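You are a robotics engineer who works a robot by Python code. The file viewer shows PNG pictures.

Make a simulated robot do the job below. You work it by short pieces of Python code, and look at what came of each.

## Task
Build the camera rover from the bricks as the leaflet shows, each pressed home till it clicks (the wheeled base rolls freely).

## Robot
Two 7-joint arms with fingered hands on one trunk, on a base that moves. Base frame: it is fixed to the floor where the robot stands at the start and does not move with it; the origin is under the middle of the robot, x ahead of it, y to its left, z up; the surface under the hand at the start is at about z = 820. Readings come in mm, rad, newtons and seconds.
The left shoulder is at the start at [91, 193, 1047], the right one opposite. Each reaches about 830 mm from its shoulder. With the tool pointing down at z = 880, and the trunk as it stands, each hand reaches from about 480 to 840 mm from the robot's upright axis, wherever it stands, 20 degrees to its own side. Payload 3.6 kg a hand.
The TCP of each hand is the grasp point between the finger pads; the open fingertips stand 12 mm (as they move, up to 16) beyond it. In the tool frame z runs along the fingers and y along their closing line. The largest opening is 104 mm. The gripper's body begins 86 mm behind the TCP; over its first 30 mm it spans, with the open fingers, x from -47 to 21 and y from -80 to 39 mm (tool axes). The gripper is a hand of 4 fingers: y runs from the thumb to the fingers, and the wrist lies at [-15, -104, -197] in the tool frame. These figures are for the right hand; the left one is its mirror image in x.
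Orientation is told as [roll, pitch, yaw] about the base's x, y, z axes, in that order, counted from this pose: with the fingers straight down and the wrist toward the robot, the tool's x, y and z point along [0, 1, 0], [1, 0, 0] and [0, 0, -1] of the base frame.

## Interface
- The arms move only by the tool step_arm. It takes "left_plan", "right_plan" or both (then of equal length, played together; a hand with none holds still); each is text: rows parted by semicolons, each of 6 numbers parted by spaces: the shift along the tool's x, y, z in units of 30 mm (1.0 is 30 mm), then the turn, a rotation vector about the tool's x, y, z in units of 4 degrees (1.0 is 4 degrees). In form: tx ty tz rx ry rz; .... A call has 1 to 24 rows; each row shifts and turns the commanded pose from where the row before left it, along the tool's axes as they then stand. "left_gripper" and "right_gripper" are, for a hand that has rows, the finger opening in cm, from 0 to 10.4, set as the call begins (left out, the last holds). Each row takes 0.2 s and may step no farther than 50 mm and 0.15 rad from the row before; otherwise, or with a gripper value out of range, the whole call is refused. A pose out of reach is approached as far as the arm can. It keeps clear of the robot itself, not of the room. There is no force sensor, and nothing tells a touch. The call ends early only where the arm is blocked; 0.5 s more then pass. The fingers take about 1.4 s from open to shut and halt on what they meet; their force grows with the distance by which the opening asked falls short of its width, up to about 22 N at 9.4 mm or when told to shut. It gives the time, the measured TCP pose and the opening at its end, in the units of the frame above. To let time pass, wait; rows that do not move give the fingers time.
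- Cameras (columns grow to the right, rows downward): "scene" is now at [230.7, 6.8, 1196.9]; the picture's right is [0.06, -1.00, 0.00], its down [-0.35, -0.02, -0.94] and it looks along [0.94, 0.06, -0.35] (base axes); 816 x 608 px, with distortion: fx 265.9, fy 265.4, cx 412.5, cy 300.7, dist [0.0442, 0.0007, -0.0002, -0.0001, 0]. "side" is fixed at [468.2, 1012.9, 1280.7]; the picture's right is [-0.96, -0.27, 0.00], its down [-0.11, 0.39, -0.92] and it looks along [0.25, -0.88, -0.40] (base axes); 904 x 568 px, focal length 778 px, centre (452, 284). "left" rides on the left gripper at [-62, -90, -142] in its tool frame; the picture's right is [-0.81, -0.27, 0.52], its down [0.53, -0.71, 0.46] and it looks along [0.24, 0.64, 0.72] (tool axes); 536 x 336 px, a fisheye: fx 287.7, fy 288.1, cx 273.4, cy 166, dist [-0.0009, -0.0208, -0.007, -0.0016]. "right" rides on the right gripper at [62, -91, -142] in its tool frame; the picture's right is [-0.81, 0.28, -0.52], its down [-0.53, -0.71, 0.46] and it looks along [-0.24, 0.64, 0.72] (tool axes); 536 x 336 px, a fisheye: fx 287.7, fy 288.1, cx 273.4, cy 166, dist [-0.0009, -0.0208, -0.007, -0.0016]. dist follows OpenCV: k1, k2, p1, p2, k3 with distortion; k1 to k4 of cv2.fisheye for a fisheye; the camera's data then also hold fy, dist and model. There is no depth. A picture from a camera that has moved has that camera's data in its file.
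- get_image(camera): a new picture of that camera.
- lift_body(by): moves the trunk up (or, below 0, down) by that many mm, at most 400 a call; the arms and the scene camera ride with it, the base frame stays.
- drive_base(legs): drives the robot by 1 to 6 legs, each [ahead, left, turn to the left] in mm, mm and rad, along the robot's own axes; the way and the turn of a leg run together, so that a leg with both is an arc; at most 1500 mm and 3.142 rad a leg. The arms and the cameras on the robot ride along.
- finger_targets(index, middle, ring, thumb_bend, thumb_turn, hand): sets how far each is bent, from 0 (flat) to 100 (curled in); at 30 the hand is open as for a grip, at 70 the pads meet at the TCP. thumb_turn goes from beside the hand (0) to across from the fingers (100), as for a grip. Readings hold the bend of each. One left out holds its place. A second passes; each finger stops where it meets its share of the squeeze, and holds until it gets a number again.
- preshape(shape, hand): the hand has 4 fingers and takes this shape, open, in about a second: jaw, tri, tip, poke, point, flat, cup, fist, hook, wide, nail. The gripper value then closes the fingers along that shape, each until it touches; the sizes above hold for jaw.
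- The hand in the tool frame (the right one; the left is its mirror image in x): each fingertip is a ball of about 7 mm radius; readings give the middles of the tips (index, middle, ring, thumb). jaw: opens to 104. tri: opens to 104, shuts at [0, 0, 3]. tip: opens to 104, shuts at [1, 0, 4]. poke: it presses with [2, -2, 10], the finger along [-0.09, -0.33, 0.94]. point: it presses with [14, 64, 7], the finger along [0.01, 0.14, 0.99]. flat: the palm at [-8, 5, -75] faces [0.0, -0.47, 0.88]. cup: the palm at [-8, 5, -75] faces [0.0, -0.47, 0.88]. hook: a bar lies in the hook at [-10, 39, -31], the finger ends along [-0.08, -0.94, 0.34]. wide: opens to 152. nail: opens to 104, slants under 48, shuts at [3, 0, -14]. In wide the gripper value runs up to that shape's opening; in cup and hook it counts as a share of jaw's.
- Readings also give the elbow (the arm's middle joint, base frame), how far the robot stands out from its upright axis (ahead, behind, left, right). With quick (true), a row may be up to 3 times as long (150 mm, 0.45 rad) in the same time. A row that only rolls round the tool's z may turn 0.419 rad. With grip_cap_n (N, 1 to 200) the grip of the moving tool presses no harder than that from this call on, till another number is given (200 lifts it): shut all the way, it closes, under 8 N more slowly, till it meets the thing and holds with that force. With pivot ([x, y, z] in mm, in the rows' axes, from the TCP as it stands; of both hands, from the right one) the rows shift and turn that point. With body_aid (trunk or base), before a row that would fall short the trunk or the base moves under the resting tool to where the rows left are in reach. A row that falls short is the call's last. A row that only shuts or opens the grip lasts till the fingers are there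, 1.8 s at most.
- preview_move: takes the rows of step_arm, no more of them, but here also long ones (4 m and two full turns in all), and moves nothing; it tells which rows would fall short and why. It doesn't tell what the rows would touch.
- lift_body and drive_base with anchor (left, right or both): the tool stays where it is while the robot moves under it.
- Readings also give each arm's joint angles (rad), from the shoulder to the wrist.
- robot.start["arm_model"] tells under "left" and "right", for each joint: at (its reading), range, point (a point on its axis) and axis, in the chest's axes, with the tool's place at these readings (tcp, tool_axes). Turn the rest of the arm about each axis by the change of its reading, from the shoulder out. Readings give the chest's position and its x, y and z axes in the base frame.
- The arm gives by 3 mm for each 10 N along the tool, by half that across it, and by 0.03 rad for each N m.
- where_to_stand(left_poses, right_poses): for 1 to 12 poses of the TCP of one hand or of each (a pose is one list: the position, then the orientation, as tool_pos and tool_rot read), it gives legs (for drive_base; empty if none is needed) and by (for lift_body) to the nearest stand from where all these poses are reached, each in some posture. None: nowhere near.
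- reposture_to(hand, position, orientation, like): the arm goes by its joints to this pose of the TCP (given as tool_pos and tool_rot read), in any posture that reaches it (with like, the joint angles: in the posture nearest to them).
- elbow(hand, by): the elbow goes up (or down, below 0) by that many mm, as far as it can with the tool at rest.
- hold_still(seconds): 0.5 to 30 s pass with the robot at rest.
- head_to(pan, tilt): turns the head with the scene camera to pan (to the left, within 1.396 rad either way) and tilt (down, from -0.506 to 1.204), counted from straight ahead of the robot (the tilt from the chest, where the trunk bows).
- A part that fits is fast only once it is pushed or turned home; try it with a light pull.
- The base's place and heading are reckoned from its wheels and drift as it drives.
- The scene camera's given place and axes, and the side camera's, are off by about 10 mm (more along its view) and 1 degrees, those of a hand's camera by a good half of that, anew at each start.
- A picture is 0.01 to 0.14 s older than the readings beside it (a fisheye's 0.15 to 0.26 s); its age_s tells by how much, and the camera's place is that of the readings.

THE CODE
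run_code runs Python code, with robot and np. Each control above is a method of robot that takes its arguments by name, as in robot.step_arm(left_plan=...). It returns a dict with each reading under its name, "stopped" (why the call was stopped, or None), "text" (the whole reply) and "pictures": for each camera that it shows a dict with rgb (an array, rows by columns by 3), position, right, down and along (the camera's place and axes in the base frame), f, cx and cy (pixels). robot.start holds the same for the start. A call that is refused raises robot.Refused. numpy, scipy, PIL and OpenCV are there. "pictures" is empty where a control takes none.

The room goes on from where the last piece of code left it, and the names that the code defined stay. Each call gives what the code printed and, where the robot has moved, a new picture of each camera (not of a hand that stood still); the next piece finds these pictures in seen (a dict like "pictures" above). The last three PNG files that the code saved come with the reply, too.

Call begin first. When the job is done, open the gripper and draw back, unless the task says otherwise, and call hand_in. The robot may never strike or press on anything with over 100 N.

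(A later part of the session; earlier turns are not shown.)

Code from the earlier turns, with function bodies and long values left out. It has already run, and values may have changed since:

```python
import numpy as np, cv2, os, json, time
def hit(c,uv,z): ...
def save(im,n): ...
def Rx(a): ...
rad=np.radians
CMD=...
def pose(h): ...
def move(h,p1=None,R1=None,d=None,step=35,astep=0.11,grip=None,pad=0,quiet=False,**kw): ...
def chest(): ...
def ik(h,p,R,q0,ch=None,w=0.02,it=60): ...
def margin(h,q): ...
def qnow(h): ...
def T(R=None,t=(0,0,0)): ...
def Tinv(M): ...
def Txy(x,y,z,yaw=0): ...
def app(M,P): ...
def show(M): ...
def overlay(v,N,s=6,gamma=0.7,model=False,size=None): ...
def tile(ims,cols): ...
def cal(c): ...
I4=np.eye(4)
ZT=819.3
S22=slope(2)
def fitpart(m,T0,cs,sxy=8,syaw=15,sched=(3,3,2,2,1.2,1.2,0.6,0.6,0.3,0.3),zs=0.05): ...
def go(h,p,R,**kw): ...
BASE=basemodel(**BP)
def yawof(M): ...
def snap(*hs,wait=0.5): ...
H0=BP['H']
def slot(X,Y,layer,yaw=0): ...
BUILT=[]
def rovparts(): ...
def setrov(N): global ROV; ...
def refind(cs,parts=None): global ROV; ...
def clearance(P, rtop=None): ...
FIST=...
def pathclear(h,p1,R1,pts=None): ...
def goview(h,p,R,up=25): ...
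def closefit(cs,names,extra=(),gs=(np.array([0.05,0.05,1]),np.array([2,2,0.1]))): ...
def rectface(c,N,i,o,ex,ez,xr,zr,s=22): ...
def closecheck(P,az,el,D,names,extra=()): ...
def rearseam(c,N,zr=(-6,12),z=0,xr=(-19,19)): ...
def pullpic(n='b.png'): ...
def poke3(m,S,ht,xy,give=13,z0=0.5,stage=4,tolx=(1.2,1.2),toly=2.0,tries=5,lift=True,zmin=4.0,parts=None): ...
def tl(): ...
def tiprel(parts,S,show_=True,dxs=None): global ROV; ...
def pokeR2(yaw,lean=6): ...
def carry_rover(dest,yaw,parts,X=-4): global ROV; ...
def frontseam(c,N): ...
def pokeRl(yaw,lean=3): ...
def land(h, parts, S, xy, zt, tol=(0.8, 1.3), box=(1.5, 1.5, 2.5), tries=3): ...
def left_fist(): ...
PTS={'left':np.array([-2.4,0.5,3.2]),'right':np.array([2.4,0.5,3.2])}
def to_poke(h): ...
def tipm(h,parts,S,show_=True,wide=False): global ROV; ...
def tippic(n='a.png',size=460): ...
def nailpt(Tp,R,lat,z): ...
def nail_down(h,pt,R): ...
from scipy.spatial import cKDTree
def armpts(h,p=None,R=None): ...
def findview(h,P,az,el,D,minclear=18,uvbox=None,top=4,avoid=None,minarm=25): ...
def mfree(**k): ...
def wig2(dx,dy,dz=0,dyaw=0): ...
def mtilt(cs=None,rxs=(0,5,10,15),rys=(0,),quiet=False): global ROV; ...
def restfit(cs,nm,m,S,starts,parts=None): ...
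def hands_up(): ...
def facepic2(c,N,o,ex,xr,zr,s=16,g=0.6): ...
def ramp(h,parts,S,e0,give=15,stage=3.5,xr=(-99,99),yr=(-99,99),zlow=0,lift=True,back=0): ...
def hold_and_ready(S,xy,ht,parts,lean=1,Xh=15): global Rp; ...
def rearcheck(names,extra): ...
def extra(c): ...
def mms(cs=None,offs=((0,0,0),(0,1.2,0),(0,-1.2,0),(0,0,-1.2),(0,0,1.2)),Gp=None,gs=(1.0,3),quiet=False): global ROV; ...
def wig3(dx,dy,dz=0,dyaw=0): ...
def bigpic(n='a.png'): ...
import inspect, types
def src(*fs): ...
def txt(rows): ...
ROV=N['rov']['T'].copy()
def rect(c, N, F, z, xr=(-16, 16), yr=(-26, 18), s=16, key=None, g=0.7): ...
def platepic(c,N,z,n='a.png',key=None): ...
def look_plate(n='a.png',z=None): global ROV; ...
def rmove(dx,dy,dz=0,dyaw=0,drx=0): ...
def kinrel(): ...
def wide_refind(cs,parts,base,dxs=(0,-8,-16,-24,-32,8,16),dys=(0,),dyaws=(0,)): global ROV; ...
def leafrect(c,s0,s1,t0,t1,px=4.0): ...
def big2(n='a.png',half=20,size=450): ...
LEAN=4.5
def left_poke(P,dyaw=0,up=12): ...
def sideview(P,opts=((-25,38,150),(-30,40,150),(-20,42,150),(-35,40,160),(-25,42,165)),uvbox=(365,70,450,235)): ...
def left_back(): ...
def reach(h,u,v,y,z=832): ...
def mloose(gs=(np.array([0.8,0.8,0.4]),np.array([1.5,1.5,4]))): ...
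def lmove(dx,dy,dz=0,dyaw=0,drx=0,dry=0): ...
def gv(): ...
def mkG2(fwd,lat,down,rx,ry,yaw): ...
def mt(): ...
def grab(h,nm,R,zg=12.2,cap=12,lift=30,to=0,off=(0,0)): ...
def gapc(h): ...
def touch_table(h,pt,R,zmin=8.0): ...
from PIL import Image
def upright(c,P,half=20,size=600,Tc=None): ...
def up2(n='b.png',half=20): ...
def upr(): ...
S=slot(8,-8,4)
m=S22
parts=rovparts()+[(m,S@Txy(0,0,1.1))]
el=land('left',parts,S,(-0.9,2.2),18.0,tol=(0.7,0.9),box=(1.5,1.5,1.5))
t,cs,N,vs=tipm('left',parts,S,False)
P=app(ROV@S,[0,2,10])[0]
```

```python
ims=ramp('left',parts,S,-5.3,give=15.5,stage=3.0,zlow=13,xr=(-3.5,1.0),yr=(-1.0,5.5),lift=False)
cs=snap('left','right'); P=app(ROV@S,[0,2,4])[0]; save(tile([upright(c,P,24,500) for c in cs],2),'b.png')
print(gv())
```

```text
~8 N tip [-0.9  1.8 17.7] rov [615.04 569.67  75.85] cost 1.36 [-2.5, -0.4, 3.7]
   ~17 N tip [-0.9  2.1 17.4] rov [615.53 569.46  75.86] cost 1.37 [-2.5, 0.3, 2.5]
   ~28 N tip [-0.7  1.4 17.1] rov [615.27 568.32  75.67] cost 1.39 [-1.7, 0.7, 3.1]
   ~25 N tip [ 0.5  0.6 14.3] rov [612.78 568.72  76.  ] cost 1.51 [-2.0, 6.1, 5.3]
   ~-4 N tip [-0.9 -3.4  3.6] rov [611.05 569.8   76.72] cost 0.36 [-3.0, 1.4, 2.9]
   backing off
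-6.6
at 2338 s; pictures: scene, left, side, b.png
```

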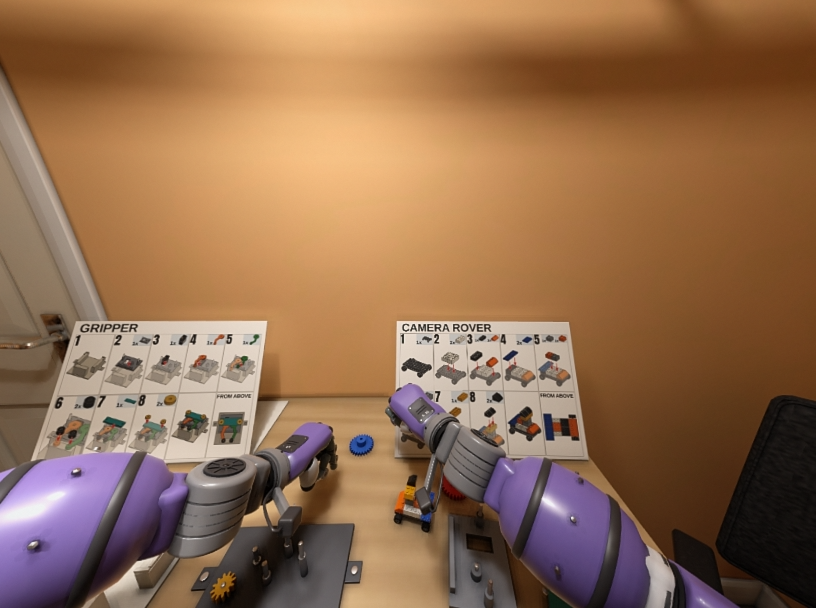

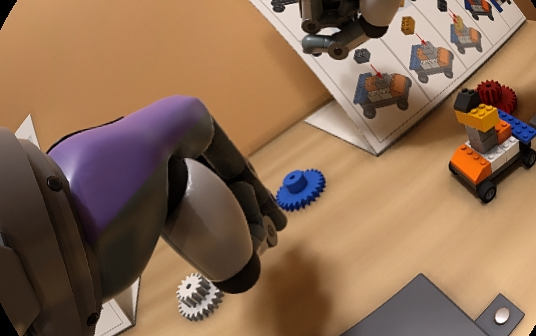

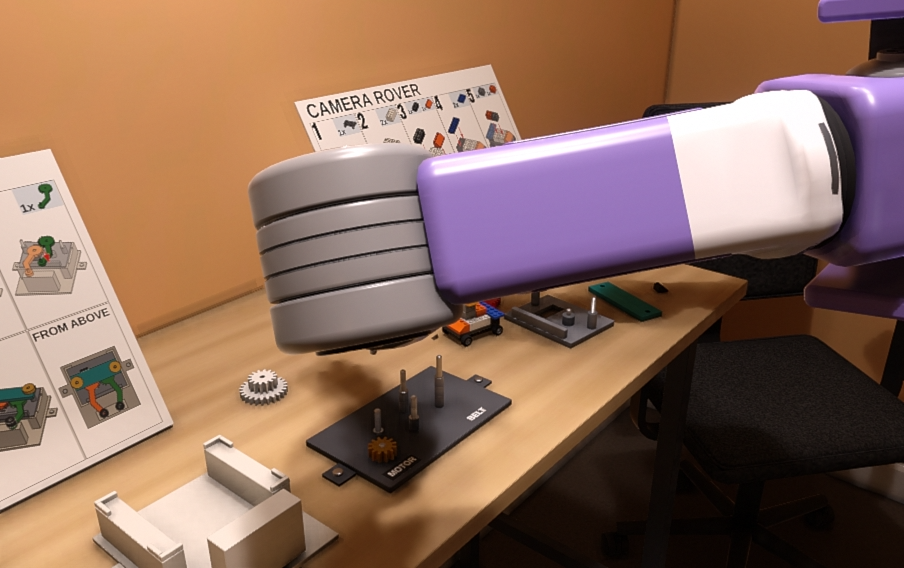

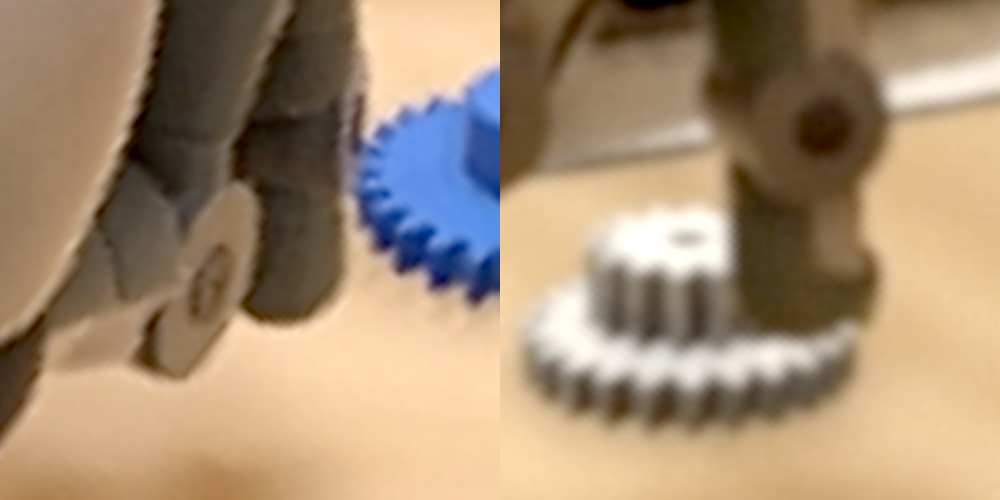

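```python
move('left',d=[0,0,60],step=10,quiet=True)
cs=snap('left','right','scene') if False else snap('left','right')
Image.fromarray(cs[0]['rgb']).resize((1072,672),Image.LANCZOS).save('b.png')
Image.fromarray(cs[1]['rgb']).resize((1072,672),Image.LANCZOS).save('c.png')
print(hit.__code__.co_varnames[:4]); print(pose('right'),pose('left'))
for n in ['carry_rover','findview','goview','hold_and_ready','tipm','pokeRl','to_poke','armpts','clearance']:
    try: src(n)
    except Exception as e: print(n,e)
```

```text
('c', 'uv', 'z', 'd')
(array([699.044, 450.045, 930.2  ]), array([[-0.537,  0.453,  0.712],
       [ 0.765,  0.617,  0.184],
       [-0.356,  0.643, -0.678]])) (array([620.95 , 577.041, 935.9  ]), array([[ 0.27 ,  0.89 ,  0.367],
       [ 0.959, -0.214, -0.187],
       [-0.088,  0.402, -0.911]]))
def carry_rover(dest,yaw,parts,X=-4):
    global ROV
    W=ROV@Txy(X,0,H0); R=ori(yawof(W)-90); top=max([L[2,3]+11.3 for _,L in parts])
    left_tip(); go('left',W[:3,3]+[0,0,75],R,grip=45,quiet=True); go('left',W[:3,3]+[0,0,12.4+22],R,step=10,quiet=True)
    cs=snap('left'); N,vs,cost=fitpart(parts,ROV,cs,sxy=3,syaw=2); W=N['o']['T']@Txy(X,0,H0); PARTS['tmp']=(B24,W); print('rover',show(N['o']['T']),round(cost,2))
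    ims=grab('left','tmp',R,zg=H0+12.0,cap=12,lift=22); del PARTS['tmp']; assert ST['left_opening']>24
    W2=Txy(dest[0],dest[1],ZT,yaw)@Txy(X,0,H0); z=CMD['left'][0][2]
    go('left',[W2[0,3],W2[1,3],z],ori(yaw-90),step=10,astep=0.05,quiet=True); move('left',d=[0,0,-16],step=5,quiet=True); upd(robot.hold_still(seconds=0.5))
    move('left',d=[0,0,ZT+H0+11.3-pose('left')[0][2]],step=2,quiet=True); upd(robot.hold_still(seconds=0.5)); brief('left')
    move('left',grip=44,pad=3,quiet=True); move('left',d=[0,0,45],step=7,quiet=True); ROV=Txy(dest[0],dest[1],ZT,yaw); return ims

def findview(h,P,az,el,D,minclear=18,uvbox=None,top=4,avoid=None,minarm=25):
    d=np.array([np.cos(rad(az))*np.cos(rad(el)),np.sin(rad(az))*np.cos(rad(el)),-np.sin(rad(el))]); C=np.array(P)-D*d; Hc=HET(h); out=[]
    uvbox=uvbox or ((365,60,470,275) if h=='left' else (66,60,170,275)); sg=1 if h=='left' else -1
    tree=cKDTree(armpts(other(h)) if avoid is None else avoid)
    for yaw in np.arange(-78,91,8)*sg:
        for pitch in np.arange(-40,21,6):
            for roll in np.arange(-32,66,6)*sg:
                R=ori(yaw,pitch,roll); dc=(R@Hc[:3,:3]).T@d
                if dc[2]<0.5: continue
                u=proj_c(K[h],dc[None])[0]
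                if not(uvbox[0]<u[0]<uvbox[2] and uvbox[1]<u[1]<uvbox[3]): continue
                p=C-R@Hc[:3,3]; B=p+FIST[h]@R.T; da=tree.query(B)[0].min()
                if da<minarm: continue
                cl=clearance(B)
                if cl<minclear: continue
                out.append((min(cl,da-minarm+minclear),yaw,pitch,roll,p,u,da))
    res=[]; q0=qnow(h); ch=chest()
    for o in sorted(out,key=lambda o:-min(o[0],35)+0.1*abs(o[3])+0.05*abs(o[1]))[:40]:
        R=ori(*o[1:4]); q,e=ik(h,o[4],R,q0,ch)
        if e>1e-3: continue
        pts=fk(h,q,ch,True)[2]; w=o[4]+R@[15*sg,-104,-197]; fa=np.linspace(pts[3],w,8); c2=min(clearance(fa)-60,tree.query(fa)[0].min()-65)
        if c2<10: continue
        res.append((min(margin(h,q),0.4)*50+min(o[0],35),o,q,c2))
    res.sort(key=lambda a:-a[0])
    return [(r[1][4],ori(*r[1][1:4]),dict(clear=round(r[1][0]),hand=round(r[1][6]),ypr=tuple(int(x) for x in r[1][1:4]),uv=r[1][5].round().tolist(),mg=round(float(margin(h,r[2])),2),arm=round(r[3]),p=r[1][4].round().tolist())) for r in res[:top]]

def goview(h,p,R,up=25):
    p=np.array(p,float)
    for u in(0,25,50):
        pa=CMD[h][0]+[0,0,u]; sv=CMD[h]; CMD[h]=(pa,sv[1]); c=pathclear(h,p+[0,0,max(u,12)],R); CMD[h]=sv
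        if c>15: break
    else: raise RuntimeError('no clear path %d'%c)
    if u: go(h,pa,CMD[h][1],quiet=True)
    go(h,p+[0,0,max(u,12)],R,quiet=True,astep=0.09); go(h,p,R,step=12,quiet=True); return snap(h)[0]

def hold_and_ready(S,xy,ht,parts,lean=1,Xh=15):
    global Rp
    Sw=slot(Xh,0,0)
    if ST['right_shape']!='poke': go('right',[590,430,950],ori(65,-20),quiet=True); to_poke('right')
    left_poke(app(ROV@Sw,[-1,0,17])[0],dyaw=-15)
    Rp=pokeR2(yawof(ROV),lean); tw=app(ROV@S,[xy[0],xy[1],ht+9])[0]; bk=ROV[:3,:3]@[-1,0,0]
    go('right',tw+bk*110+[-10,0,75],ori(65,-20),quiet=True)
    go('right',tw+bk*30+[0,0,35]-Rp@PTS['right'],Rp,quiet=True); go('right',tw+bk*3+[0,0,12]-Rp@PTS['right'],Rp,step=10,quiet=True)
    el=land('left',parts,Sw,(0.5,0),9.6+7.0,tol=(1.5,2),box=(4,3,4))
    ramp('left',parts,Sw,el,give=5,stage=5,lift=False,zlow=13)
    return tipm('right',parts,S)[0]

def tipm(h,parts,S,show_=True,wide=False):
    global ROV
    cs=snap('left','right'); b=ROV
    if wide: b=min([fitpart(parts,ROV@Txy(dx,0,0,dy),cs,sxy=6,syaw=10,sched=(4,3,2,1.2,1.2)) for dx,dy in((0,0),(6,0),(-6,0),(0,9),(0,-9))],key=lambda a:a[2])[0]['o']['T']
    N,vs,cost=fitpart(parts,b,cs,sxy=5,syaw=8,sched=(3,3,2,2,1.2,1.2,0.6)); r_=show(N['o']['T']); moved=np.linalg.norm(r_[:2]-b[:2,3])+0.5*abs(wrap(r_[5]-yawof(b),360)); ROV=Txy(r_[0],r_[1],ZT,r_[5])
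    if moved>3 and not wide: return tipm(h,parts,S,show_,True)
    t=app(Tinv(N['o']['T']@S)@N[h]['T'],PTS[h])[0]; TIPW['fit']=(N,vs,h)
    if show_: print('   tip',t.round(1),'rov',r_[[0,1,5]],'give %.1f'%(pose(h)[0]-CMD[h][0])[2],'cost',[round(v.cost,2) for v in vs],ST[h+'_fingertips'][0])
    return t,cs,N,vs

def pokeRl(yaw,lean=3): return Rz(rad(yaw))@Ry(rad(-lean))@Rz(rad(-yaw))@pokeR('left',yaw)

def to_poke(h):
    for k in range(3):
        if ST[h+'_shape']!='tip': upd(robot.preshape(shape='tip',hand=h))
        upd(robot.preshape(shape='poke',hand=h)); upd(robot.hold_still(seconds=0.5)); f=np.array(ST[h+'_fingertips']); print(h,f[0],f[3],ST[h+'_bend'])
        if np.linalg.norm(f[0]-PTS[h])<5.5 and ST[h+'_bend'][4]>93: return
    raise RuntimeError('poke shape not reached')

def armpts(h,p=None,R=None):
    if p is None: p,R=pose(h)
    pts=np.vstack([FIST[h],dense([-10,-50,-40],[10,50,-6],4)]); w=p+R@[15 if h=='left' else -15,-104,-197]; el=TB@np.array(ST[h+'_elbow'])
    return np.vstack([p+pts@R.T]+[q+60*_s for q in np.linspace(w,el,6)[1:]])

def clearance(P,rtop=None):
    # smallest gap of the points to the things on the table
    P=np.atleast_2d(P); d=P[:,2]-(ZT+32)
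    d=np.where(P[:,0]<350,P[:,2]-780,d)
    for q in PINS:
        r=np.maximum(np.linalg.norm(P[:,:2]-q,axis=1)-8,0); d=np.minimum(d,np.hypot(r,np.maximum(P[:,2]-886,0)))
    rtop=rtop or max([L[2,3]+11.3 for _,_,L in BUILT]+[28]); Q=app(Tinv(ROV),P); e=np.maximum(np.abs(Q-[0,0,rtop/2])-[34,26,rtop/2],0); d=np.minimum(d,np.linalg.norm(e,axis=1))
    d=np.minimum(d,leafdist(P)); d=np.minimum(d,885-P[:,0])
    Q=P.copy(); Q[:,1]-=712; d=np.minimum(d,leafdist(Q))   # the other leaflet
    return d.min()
at 2340 s; pictures: scene, left, side, b.png, c.png
```

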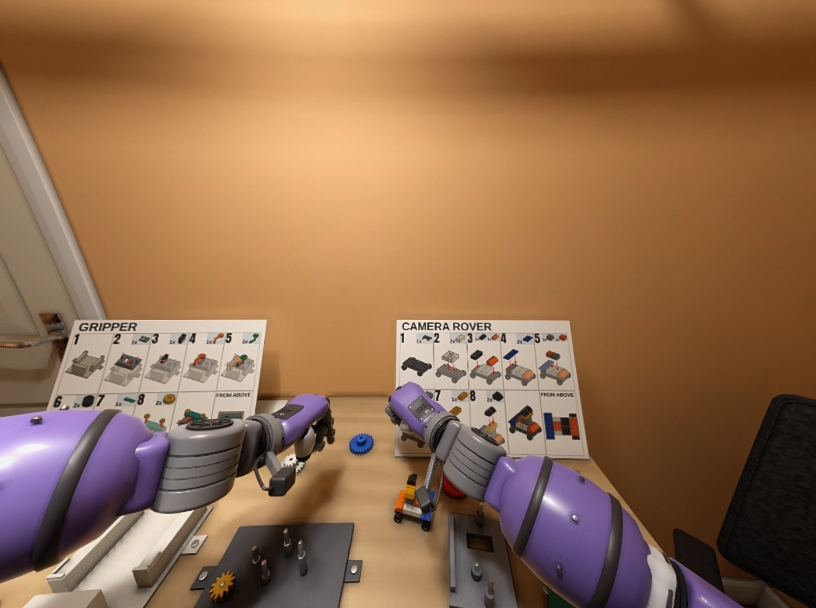

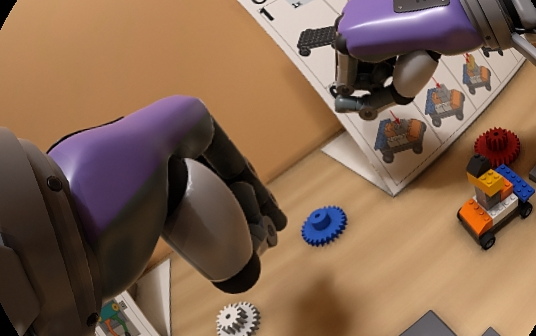

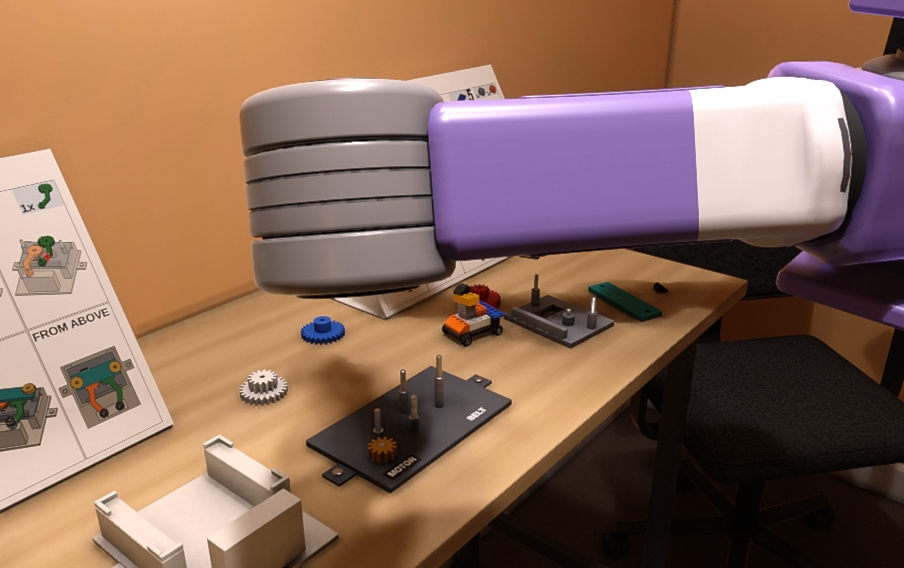

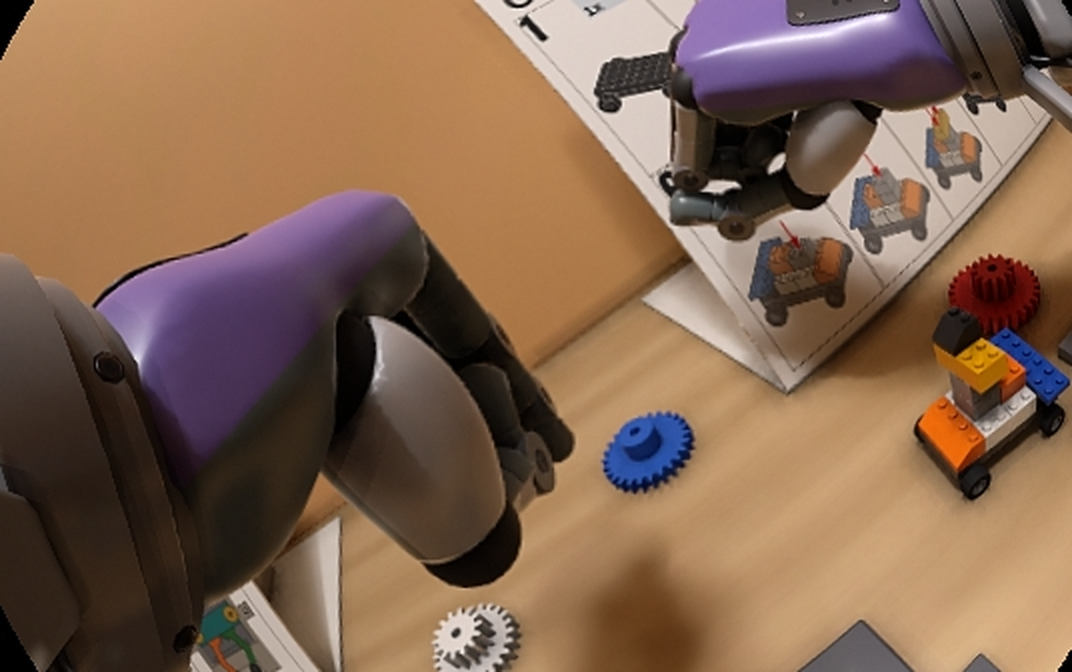

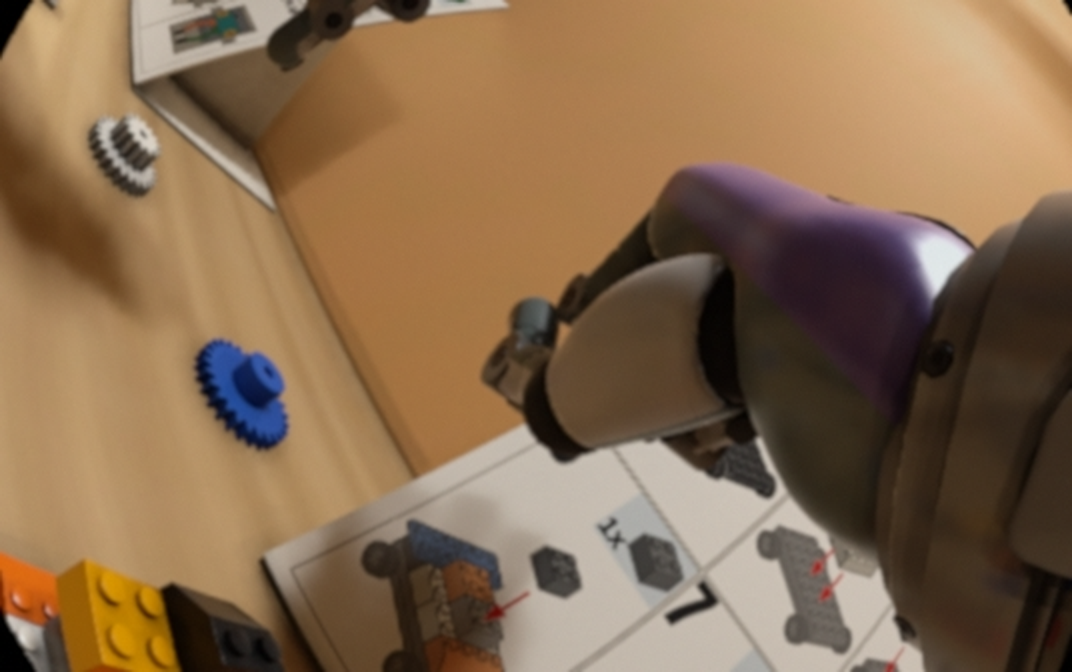

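```python
c=cs[0]; Pc=cal(c)
for uv in [(487.5,241),(525,208)]: print(hit(Pc,uv,ZT+8))
N,vs=wide_refind(cs[:1],parts,Txy(578,425,ZT,75),dxs=(0,-8,8,-16,16),dys=(0,-6,6))
save(overlay(vs[0],N,size=600,gamma=0.6),'a.png')
print('cam right',cal(cs[1])['position'], clearance(armpts('right')[:len(FIST['right'])]))
```

```text
[[564.136 449.528 827.3  ]]
[[553.677 401.292 827.3  ]]
rover [578.01 420.04 819.07  -0.     0.    75.54] [1.68, 1.68, 1.68, 1.69, 1.68, 1.68, 2.16, 2.17, 2.04, 1.68, 1.69, 2.36, 1.98, 1.72, 1.79]
cam right [521.272 408.003 946.236] 36.04313691546842
at 2340 s; pictures: a.png
```

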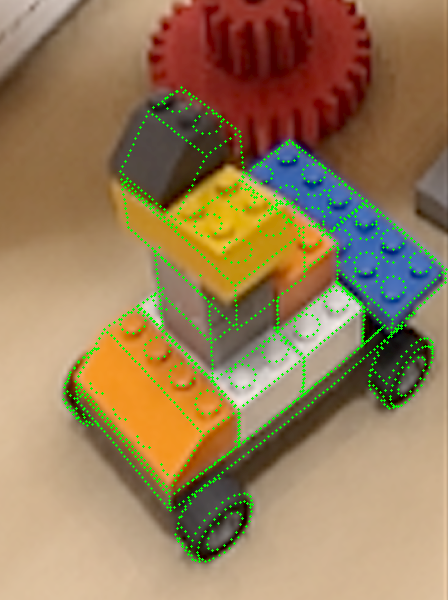

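```python
move('right',d=[0,0,35],step=10,quiet=True)
P=app(ROV,[8,0,H0+34])[0]
for az,el_,D in ((62,25,190),(55,28,180),(50,30,170),(45,30,170)):
    r=findview('right',P,az,el_,D,top=2)
    print(az,el_,D,[x[2] for x in r])
```

```text
62 25 190 [{'clear': 35, 'hand': 160, 'ypr': (54, -40, -16), 'uv': [82.0, 132.0], 'mg': 0.82, 'arm': 87, 'p': [666.0, 344.0, 917.0]}, {'clear': 35, 'hand': 139, 'ypr': (62, -40, -16), 'uv': [109.0, 157.0], 'mg': 0.87, 'arm': 87, 'p': [655.0, 366.0, 917.0]}]
55 28 180 [{'clear': 35, 'hand': 142, 'ypr': (70, -16, -40), 'uv': [160.0, 69.0], 'mg': 0.69, 'arm': 101, 'p': [657.0, 357.0, 909.0]}, {'clear': 36, 'hand': 142, 'ypr': (70, -22, -46), 'uv': [119.0, 67.0], 'mg': 0.65, 'arm': 99, 'p': [663.0, 353.0, 935.0]}]
50 30 170 [{'clear': 35, 'hand': 108, 'ypr': (78, -16, -58), 'uv': [117.0, 76.0], 'mg': 0.59, 'arm': 95, 'p': [656.0, 381.0, 954.0]}, {'clear': 37, 'hand': 107, 'ypr': (78, -10, -58), 'uv': [144.0, 66.0], 'mg': 0.6, 'arm': 96, 'p': [656.0, 381.0, 944.0]}]
45 30 170 [{'clear': 35, 'hand': 160, 'ypr': (38, -40, -16), 'uv': [70.0, 157.0], 'mg': 0.62, 'arm': 73, 'p': [655.0, 343.0, 922.0]}, {'clear': 34, 'hand': 96, 'ypr': (78, -4, -64), 'uv': [155.0, 65.0], 'mg': 0.55, 'arm': 96, 'p': [648.0, 386.0, 950.0]}]
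at 2342 s; pictures: scene, right, side
```

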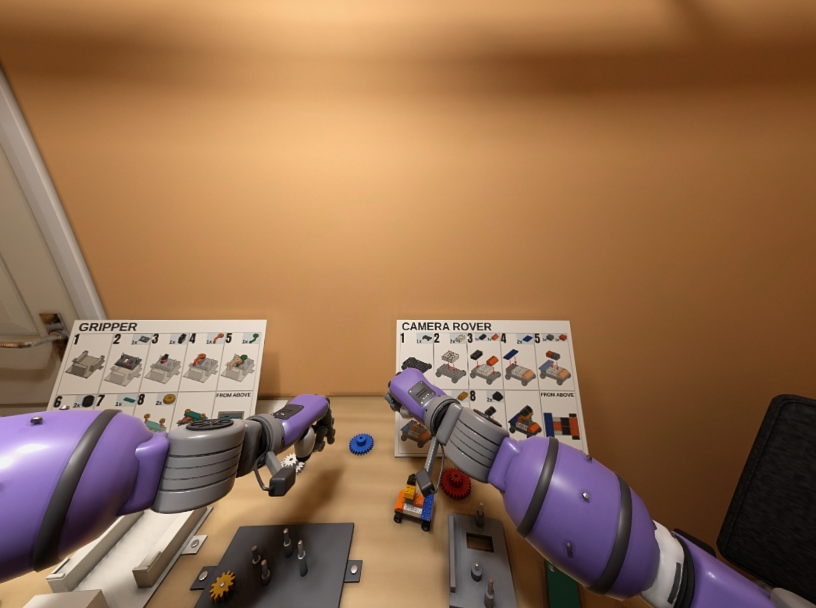

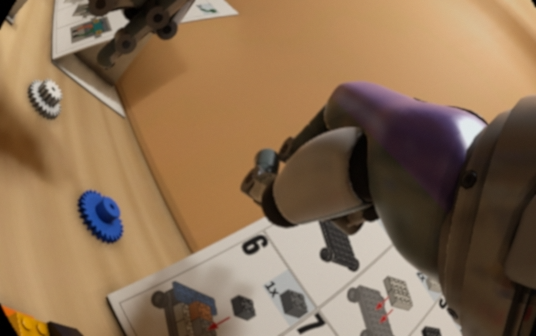

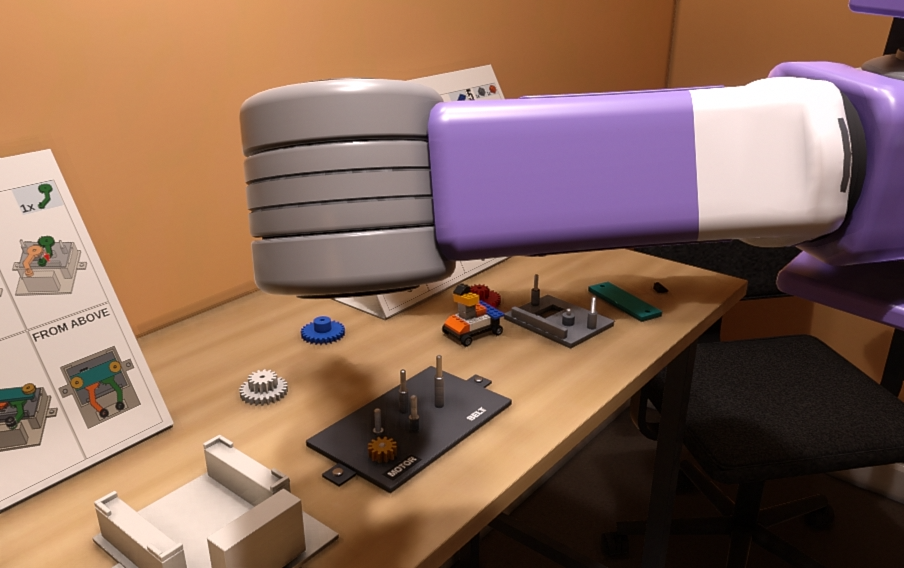

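```python
r=findview('right',P,62,25,190,top=2); goview('right',*r[0][:2])
left_fist()
for az,el_,D in ((-95,25,160),(-85,28,160),(-75,30,160),(-65,30,160),(-55,32,160)):
    r=findview('left',P,az,el_,D,top=1,uvbox=(365,70,450,235)); print(az,el_,D,[x[2] for x in r])
    if r: break
goview('left',*r[0][:2]); cs=snap('left','right')
save(tile([upright(c,P,34,600) for c in cs],2),'b.png')
```

```text
-95 25 160 []
-85 28 160 []
-75 30 160 [{'clear': 24, 'hand': 38, 'ypr': (-78, -28, 28), 'uv': [439.0, 100.0], 'mg': 0.83, 'arm': 85, 'p': [692.0, 463.0, 906.0]}]
at 2350 s; pictures: scene, right, left, side, b.png
```

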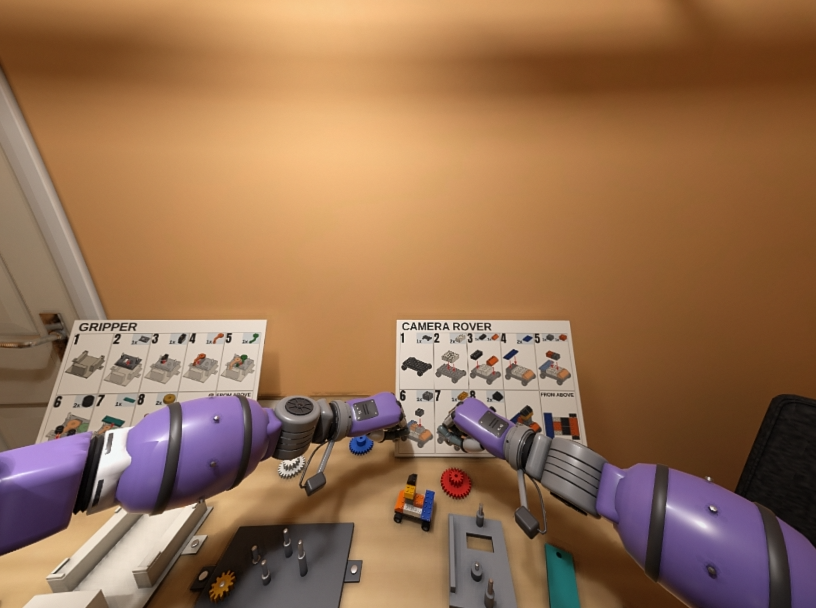

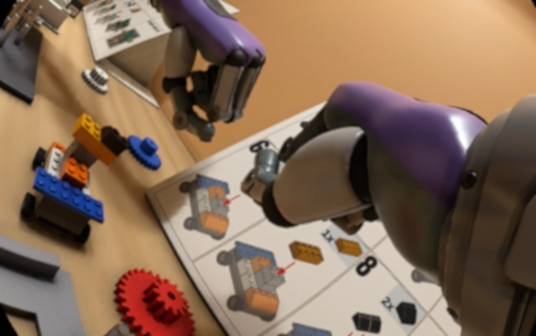

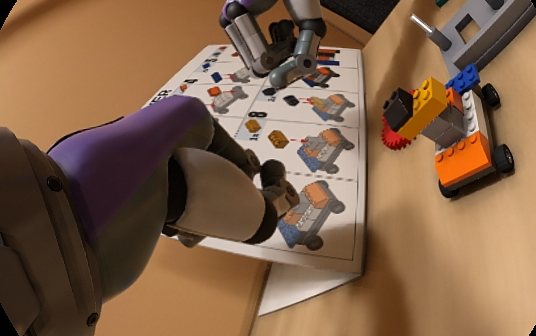

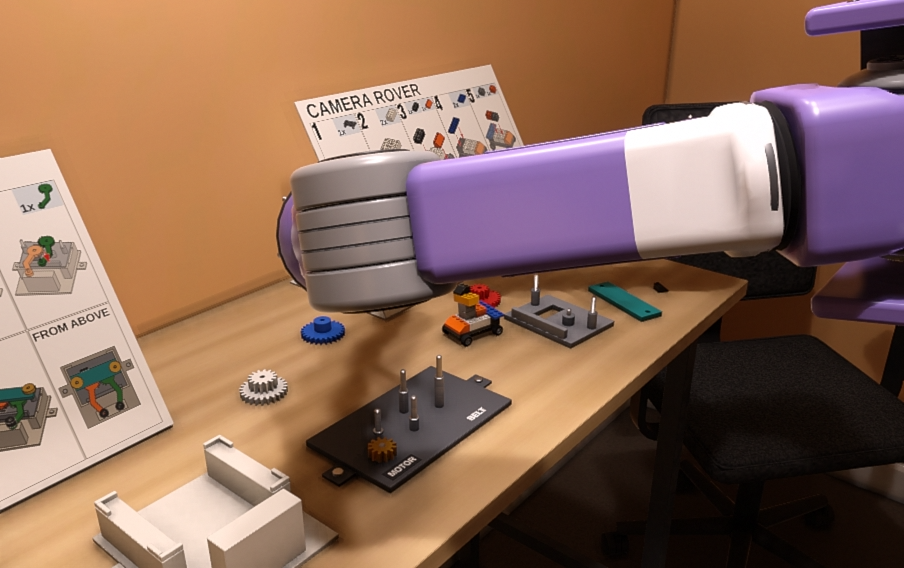

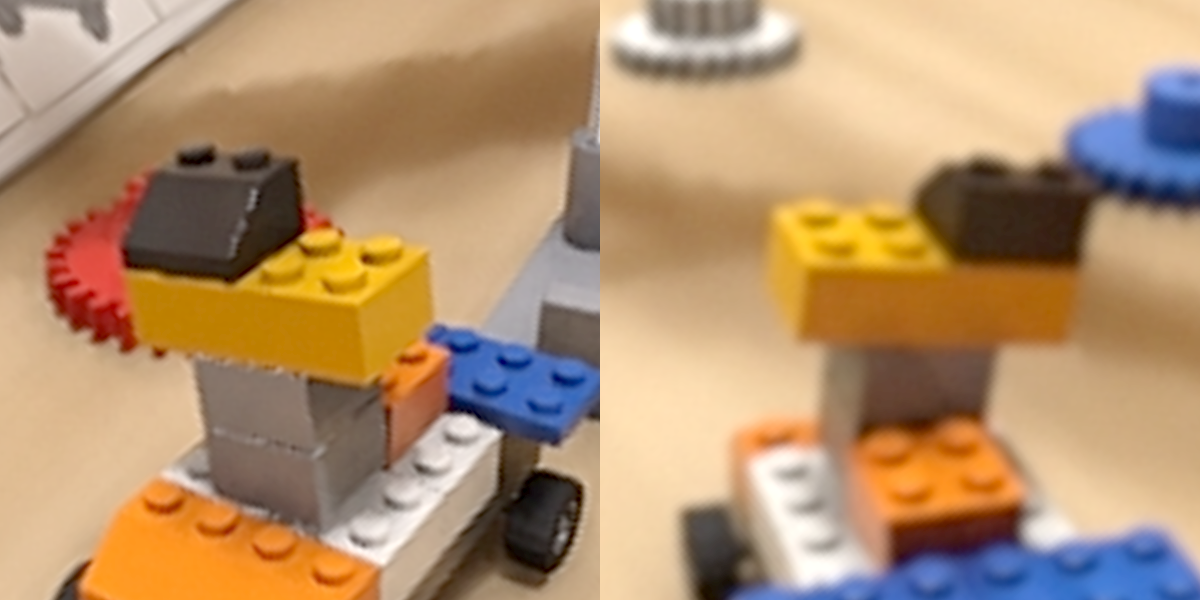

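```python
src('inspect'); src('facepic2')
print([(n,show(L).tolist()) for n,_,L in BUILT])
def piv(L,Y,z,a): return T([0,Y,z],np.eye(3))@T([0,0,0],Rx(rad(a)))@T([0,-Y,-z],np.eye(3))@L if False else Txy(0,Y,z)@np.block([[Rx(rad(a)),np.zeros((3,1))],[np.zeros((1,3)),np.ones((1,1))]])@Txy(0,-Y,-z)@L
B={n:(mm,L) for n,mm,L in BUILT}
res=[]
for zj,names in ((H0+28.8,['yellow']),(H0+19.2,['grey2','yellow']),(H0+9.6,['grey1','grey2','yellow'])):
    for a in (4,8):
        pp=[(n,mm,piv(L,-8,zj,a) if n in names else L) for n,mm,L in BUILT]+[('slope2',S22,piv(S@Txy(0,0,0.4),-8,zj,a))]
        N,vs,cost=fitpart(BASE+[(mm,L) for _,mm,L in pp],ROV,cs,sxy=4,syaw=3,sched=(3,2,2,1.2),zs=1.0); res.append((cost,zj,a,pp,N)); print(names,a,round(cost,3))
cost,zj,a,pp,N=min(res,key=lambda r:r[0])
N,vs=inspect(cs,pp,['grey1','grey2','yellow','slope2'],N['o']['T'],gs=(1.0,np.array([4,4,1])),zs=1.0)
for n,mm,L in pp[-5:]:
    if n in N: print(n,show(Tinv(B[n][1] if n in B else S)@L@N[n]['T']))
save(tile([overlay(v,N,size=600,gamma=0.6) for v in vs],2),'a.png')
```

```text
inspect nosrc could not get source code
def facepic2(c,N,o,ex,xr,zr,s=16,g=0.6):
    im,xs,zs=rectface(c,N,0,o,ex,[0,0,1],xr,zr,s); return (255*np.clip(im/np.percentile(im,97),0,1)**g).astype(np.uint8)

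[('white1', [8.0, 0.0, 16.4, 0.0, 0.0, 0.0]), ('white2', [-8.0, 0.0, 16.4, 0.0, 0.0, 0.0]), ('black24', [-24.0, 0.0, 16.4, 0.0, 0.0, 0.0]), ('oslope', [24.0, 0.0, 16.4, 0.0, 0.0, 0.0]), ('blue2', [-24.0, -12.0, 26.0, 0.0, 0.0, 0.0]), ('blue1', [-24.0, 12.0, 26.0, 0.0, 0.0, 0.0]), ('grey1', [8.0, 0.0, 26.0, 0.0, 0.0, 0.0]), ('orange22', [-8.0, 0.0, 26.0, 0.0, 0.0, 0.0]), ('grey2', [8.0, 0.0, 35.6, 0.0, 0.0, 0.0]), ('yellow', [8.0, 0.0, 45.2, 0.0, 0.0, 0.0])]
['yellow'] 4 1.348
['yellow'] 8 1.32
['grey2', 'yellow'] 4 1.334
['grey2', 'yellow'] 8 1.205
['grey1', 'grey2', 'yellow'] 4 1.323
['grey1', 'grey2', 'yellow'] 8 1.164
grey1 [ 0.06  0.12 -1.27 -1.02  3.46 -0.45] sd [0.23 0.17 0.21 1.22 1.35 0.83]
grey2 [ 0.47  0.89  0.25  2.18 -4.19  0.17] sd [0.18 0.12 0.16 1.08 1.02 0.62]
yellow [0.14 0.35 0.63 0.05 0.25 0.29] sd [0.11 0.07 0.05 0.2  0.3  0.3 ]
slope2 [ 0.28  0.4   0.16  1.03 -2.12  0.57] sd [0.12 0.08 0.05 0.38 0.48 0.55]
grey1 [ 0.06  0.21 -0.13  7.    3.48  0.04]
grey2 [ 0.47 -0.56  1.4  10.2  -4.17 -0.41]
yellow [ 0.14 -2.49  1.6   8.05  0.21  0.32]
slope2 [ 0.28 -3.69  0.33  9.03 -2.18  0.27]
at 2350 s; pictures: a.png
```

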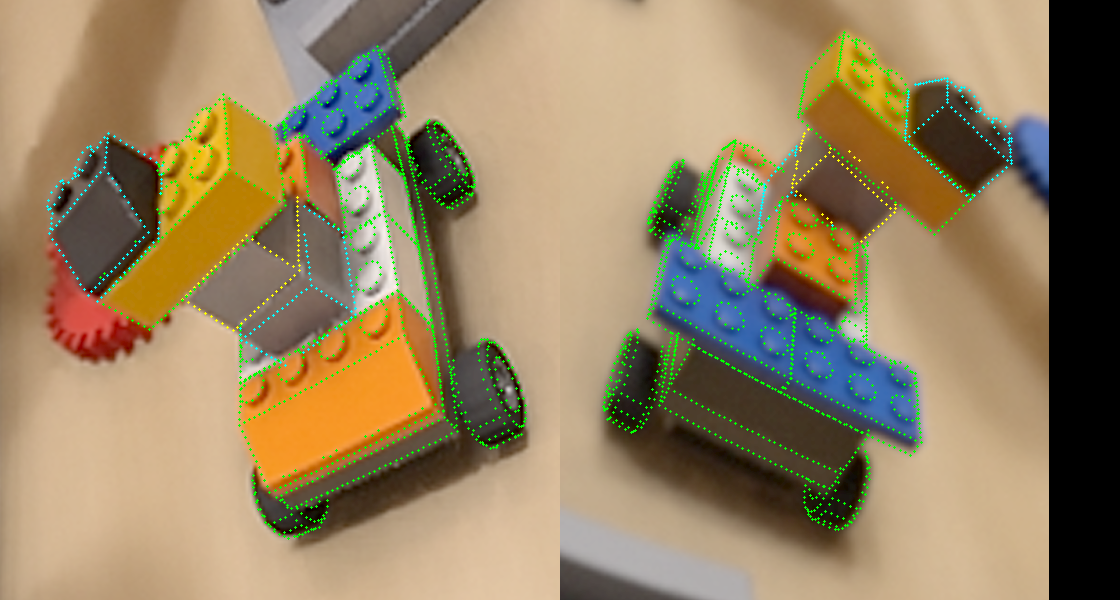

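```python
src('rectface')
setrov(N)
a=facepic2(cs[0],N,[16,0,H0],[0,1,0],(-22,22),(4,52),s=14)
b=facepic2(cs[0],N,[8,8,H0],[-1,0,0],(-22,22),(4,52),s=14)
save(np.hstack([a,b]),'a.png')
save(upright(cs[0],app(ROV,[12,0,H0+22])[0],20,900),'b.png')
```

```text
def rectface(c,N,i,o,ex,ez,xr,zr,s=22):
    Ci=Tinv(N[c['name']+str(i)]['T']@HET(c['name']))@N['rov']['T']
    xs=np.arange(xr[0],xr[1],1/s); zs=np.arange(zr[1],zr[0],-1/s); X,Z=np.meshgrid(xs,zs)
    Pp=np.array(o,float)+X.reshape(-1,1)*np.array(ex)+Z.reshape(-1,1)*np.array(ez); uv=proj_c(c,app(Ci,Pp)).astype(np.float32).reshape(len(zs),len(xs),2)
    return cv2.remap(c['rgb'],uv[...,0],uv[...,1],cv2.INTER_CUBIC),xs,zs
at 2350 s; pictures: a.png, b.png
```

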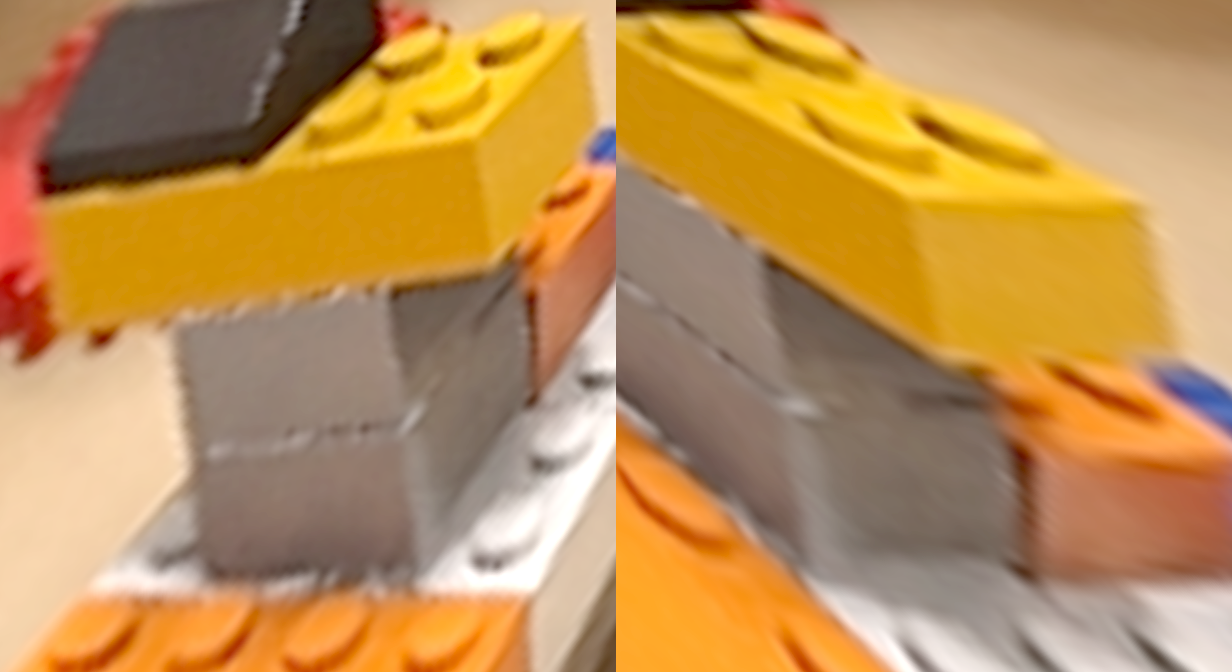

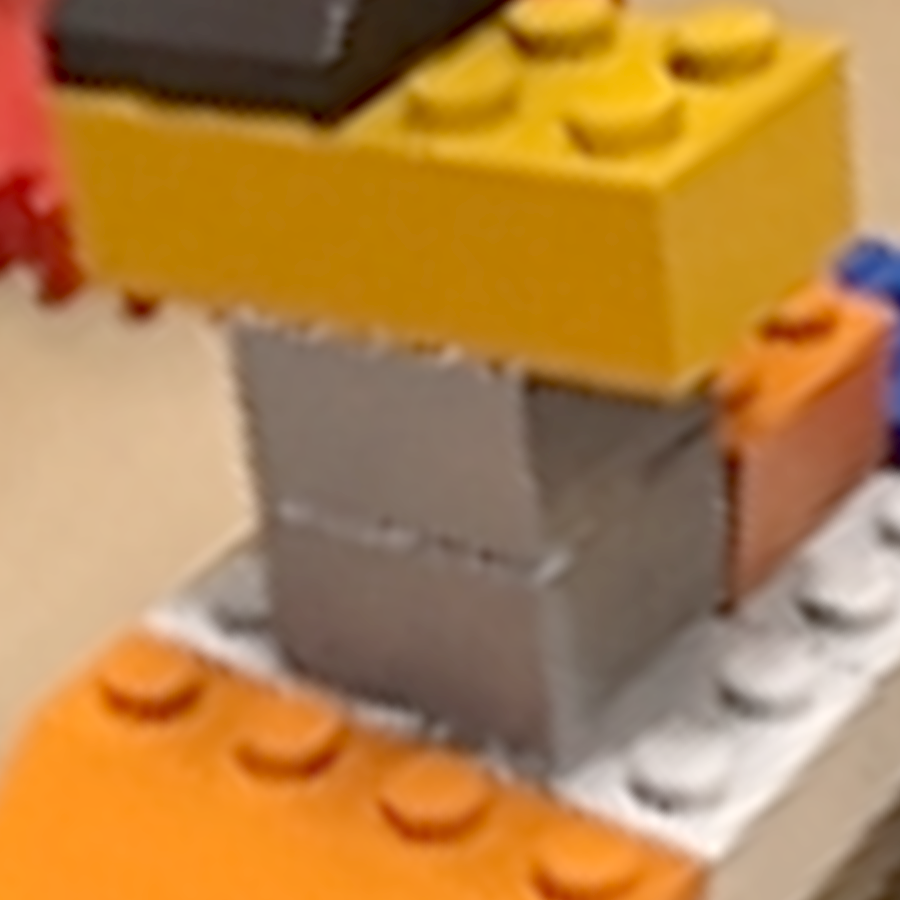

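```python
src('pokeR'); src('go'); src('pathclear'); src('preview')
print(PTS,LEAN)
st=robot.start['pictures']; print(st.keys())
Image.fromarray(st['side']['rgb']).save('a.png')
for lean in (8,4.5,-7):
    Rl=pokeRl(yawof(ROV)-90,lean); Pp=app(ROV,[8,8,H0+38.4+8])[0]; p=Pp-Rl@PTS['left']
    q,e=ik('left',p,Rl,qnow('left'),chest()); A=armpts('left',p,Rl); Bq=armpts('right')
    print(lean,p.round(),e,margin('left',q),cKDTree(Bq).query(A[:len(FIST['left'])])[0].min())
```

```text
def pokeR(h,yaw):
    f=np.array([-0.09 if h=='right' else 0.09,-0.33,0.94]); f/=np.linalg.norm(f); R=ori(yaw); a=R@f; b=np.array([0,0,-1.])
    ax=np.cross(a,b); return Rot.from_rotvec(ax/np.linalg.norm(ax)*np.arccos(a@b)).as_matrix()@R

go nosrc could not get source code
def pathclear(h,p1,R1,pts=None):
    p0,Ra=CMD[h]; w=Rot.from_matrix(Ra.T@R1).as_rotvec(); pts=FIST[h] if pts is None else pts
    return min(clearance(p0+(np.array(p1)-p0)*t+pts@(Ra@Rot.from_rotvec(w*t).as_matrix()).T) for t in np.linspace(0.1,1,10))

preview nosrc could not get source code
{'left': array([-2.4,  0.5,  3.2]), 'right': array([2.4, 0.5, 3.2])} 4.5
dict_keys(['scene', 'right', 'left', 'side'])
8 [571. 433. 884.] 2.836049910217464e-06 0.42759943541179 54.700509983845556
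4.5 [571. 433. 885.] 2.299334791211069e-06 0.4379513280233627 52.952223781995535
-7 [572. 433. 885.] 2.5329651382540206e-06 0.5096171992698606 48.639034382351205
at 2350 s; pictures: a.png
```

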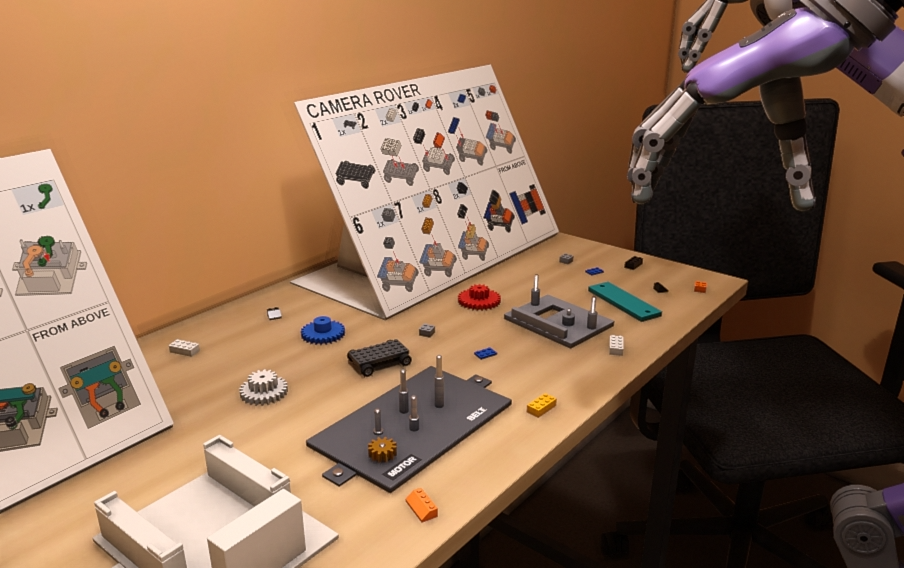

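```python
Sy=slot(8,0,3)
low=BASE+[(mm,L) for n,mm,L in BUILT if n not in('grey1','grey2','yellow')]
Ty=piv(piv(I4,-8,H0+9.6,4),-8,H0+19.2,4) if False else piv(I4,-8,H0+9.6,4)@piv(I4,-8,H0+19.2,4)
ptil=low+[(B['grey1'][0],piv(B['grey1'][1],-8,H0+9.6,4)),(B['grey2'][0],Ty@B['grey2'][1]),(B['yellow'][0],Ty@Txy(0,0,0.4)@B['yellow'][1]),(S22,Ty@Txy(0,0,0.6)@S)]
LEAN=4.5
Rl=pokeRl(yawof(ROV)-90,LEAN); Pp=app(ROV@Sy,[3,4,22])[0]
pa=CMD['left'][0].copy(); pa[2]=945
go('left',pa,CMD['left'][1],quiet=True)
print(pathclear('left',[Pp[0],Pp[1]+25,965],Rl))
left_poke(Pp,up=14)
t,cs,N,vs=tipm('left',ptil,Sy); tippic()
Pv=app(ROV,[8,0,H0+34])[0]; save(tile([upright(c,Pv,30,500) for c in cs],2),'b.png')
```

```text
52.43301106142257
left [-2.4  0.   2.8] [ -6.1  -2.9 -41.3] [71.0, 93.0, 95.0, 100.0, 100.0]
   tip [-6.8  7.5 27.7] rov [578.16 421.37  75.75] give -9.0 cost [1.29, 1.02] [-3.5, 0.4, 2.8]
at 2361 s; pictures: scene, left, side, a.png, b.png
```

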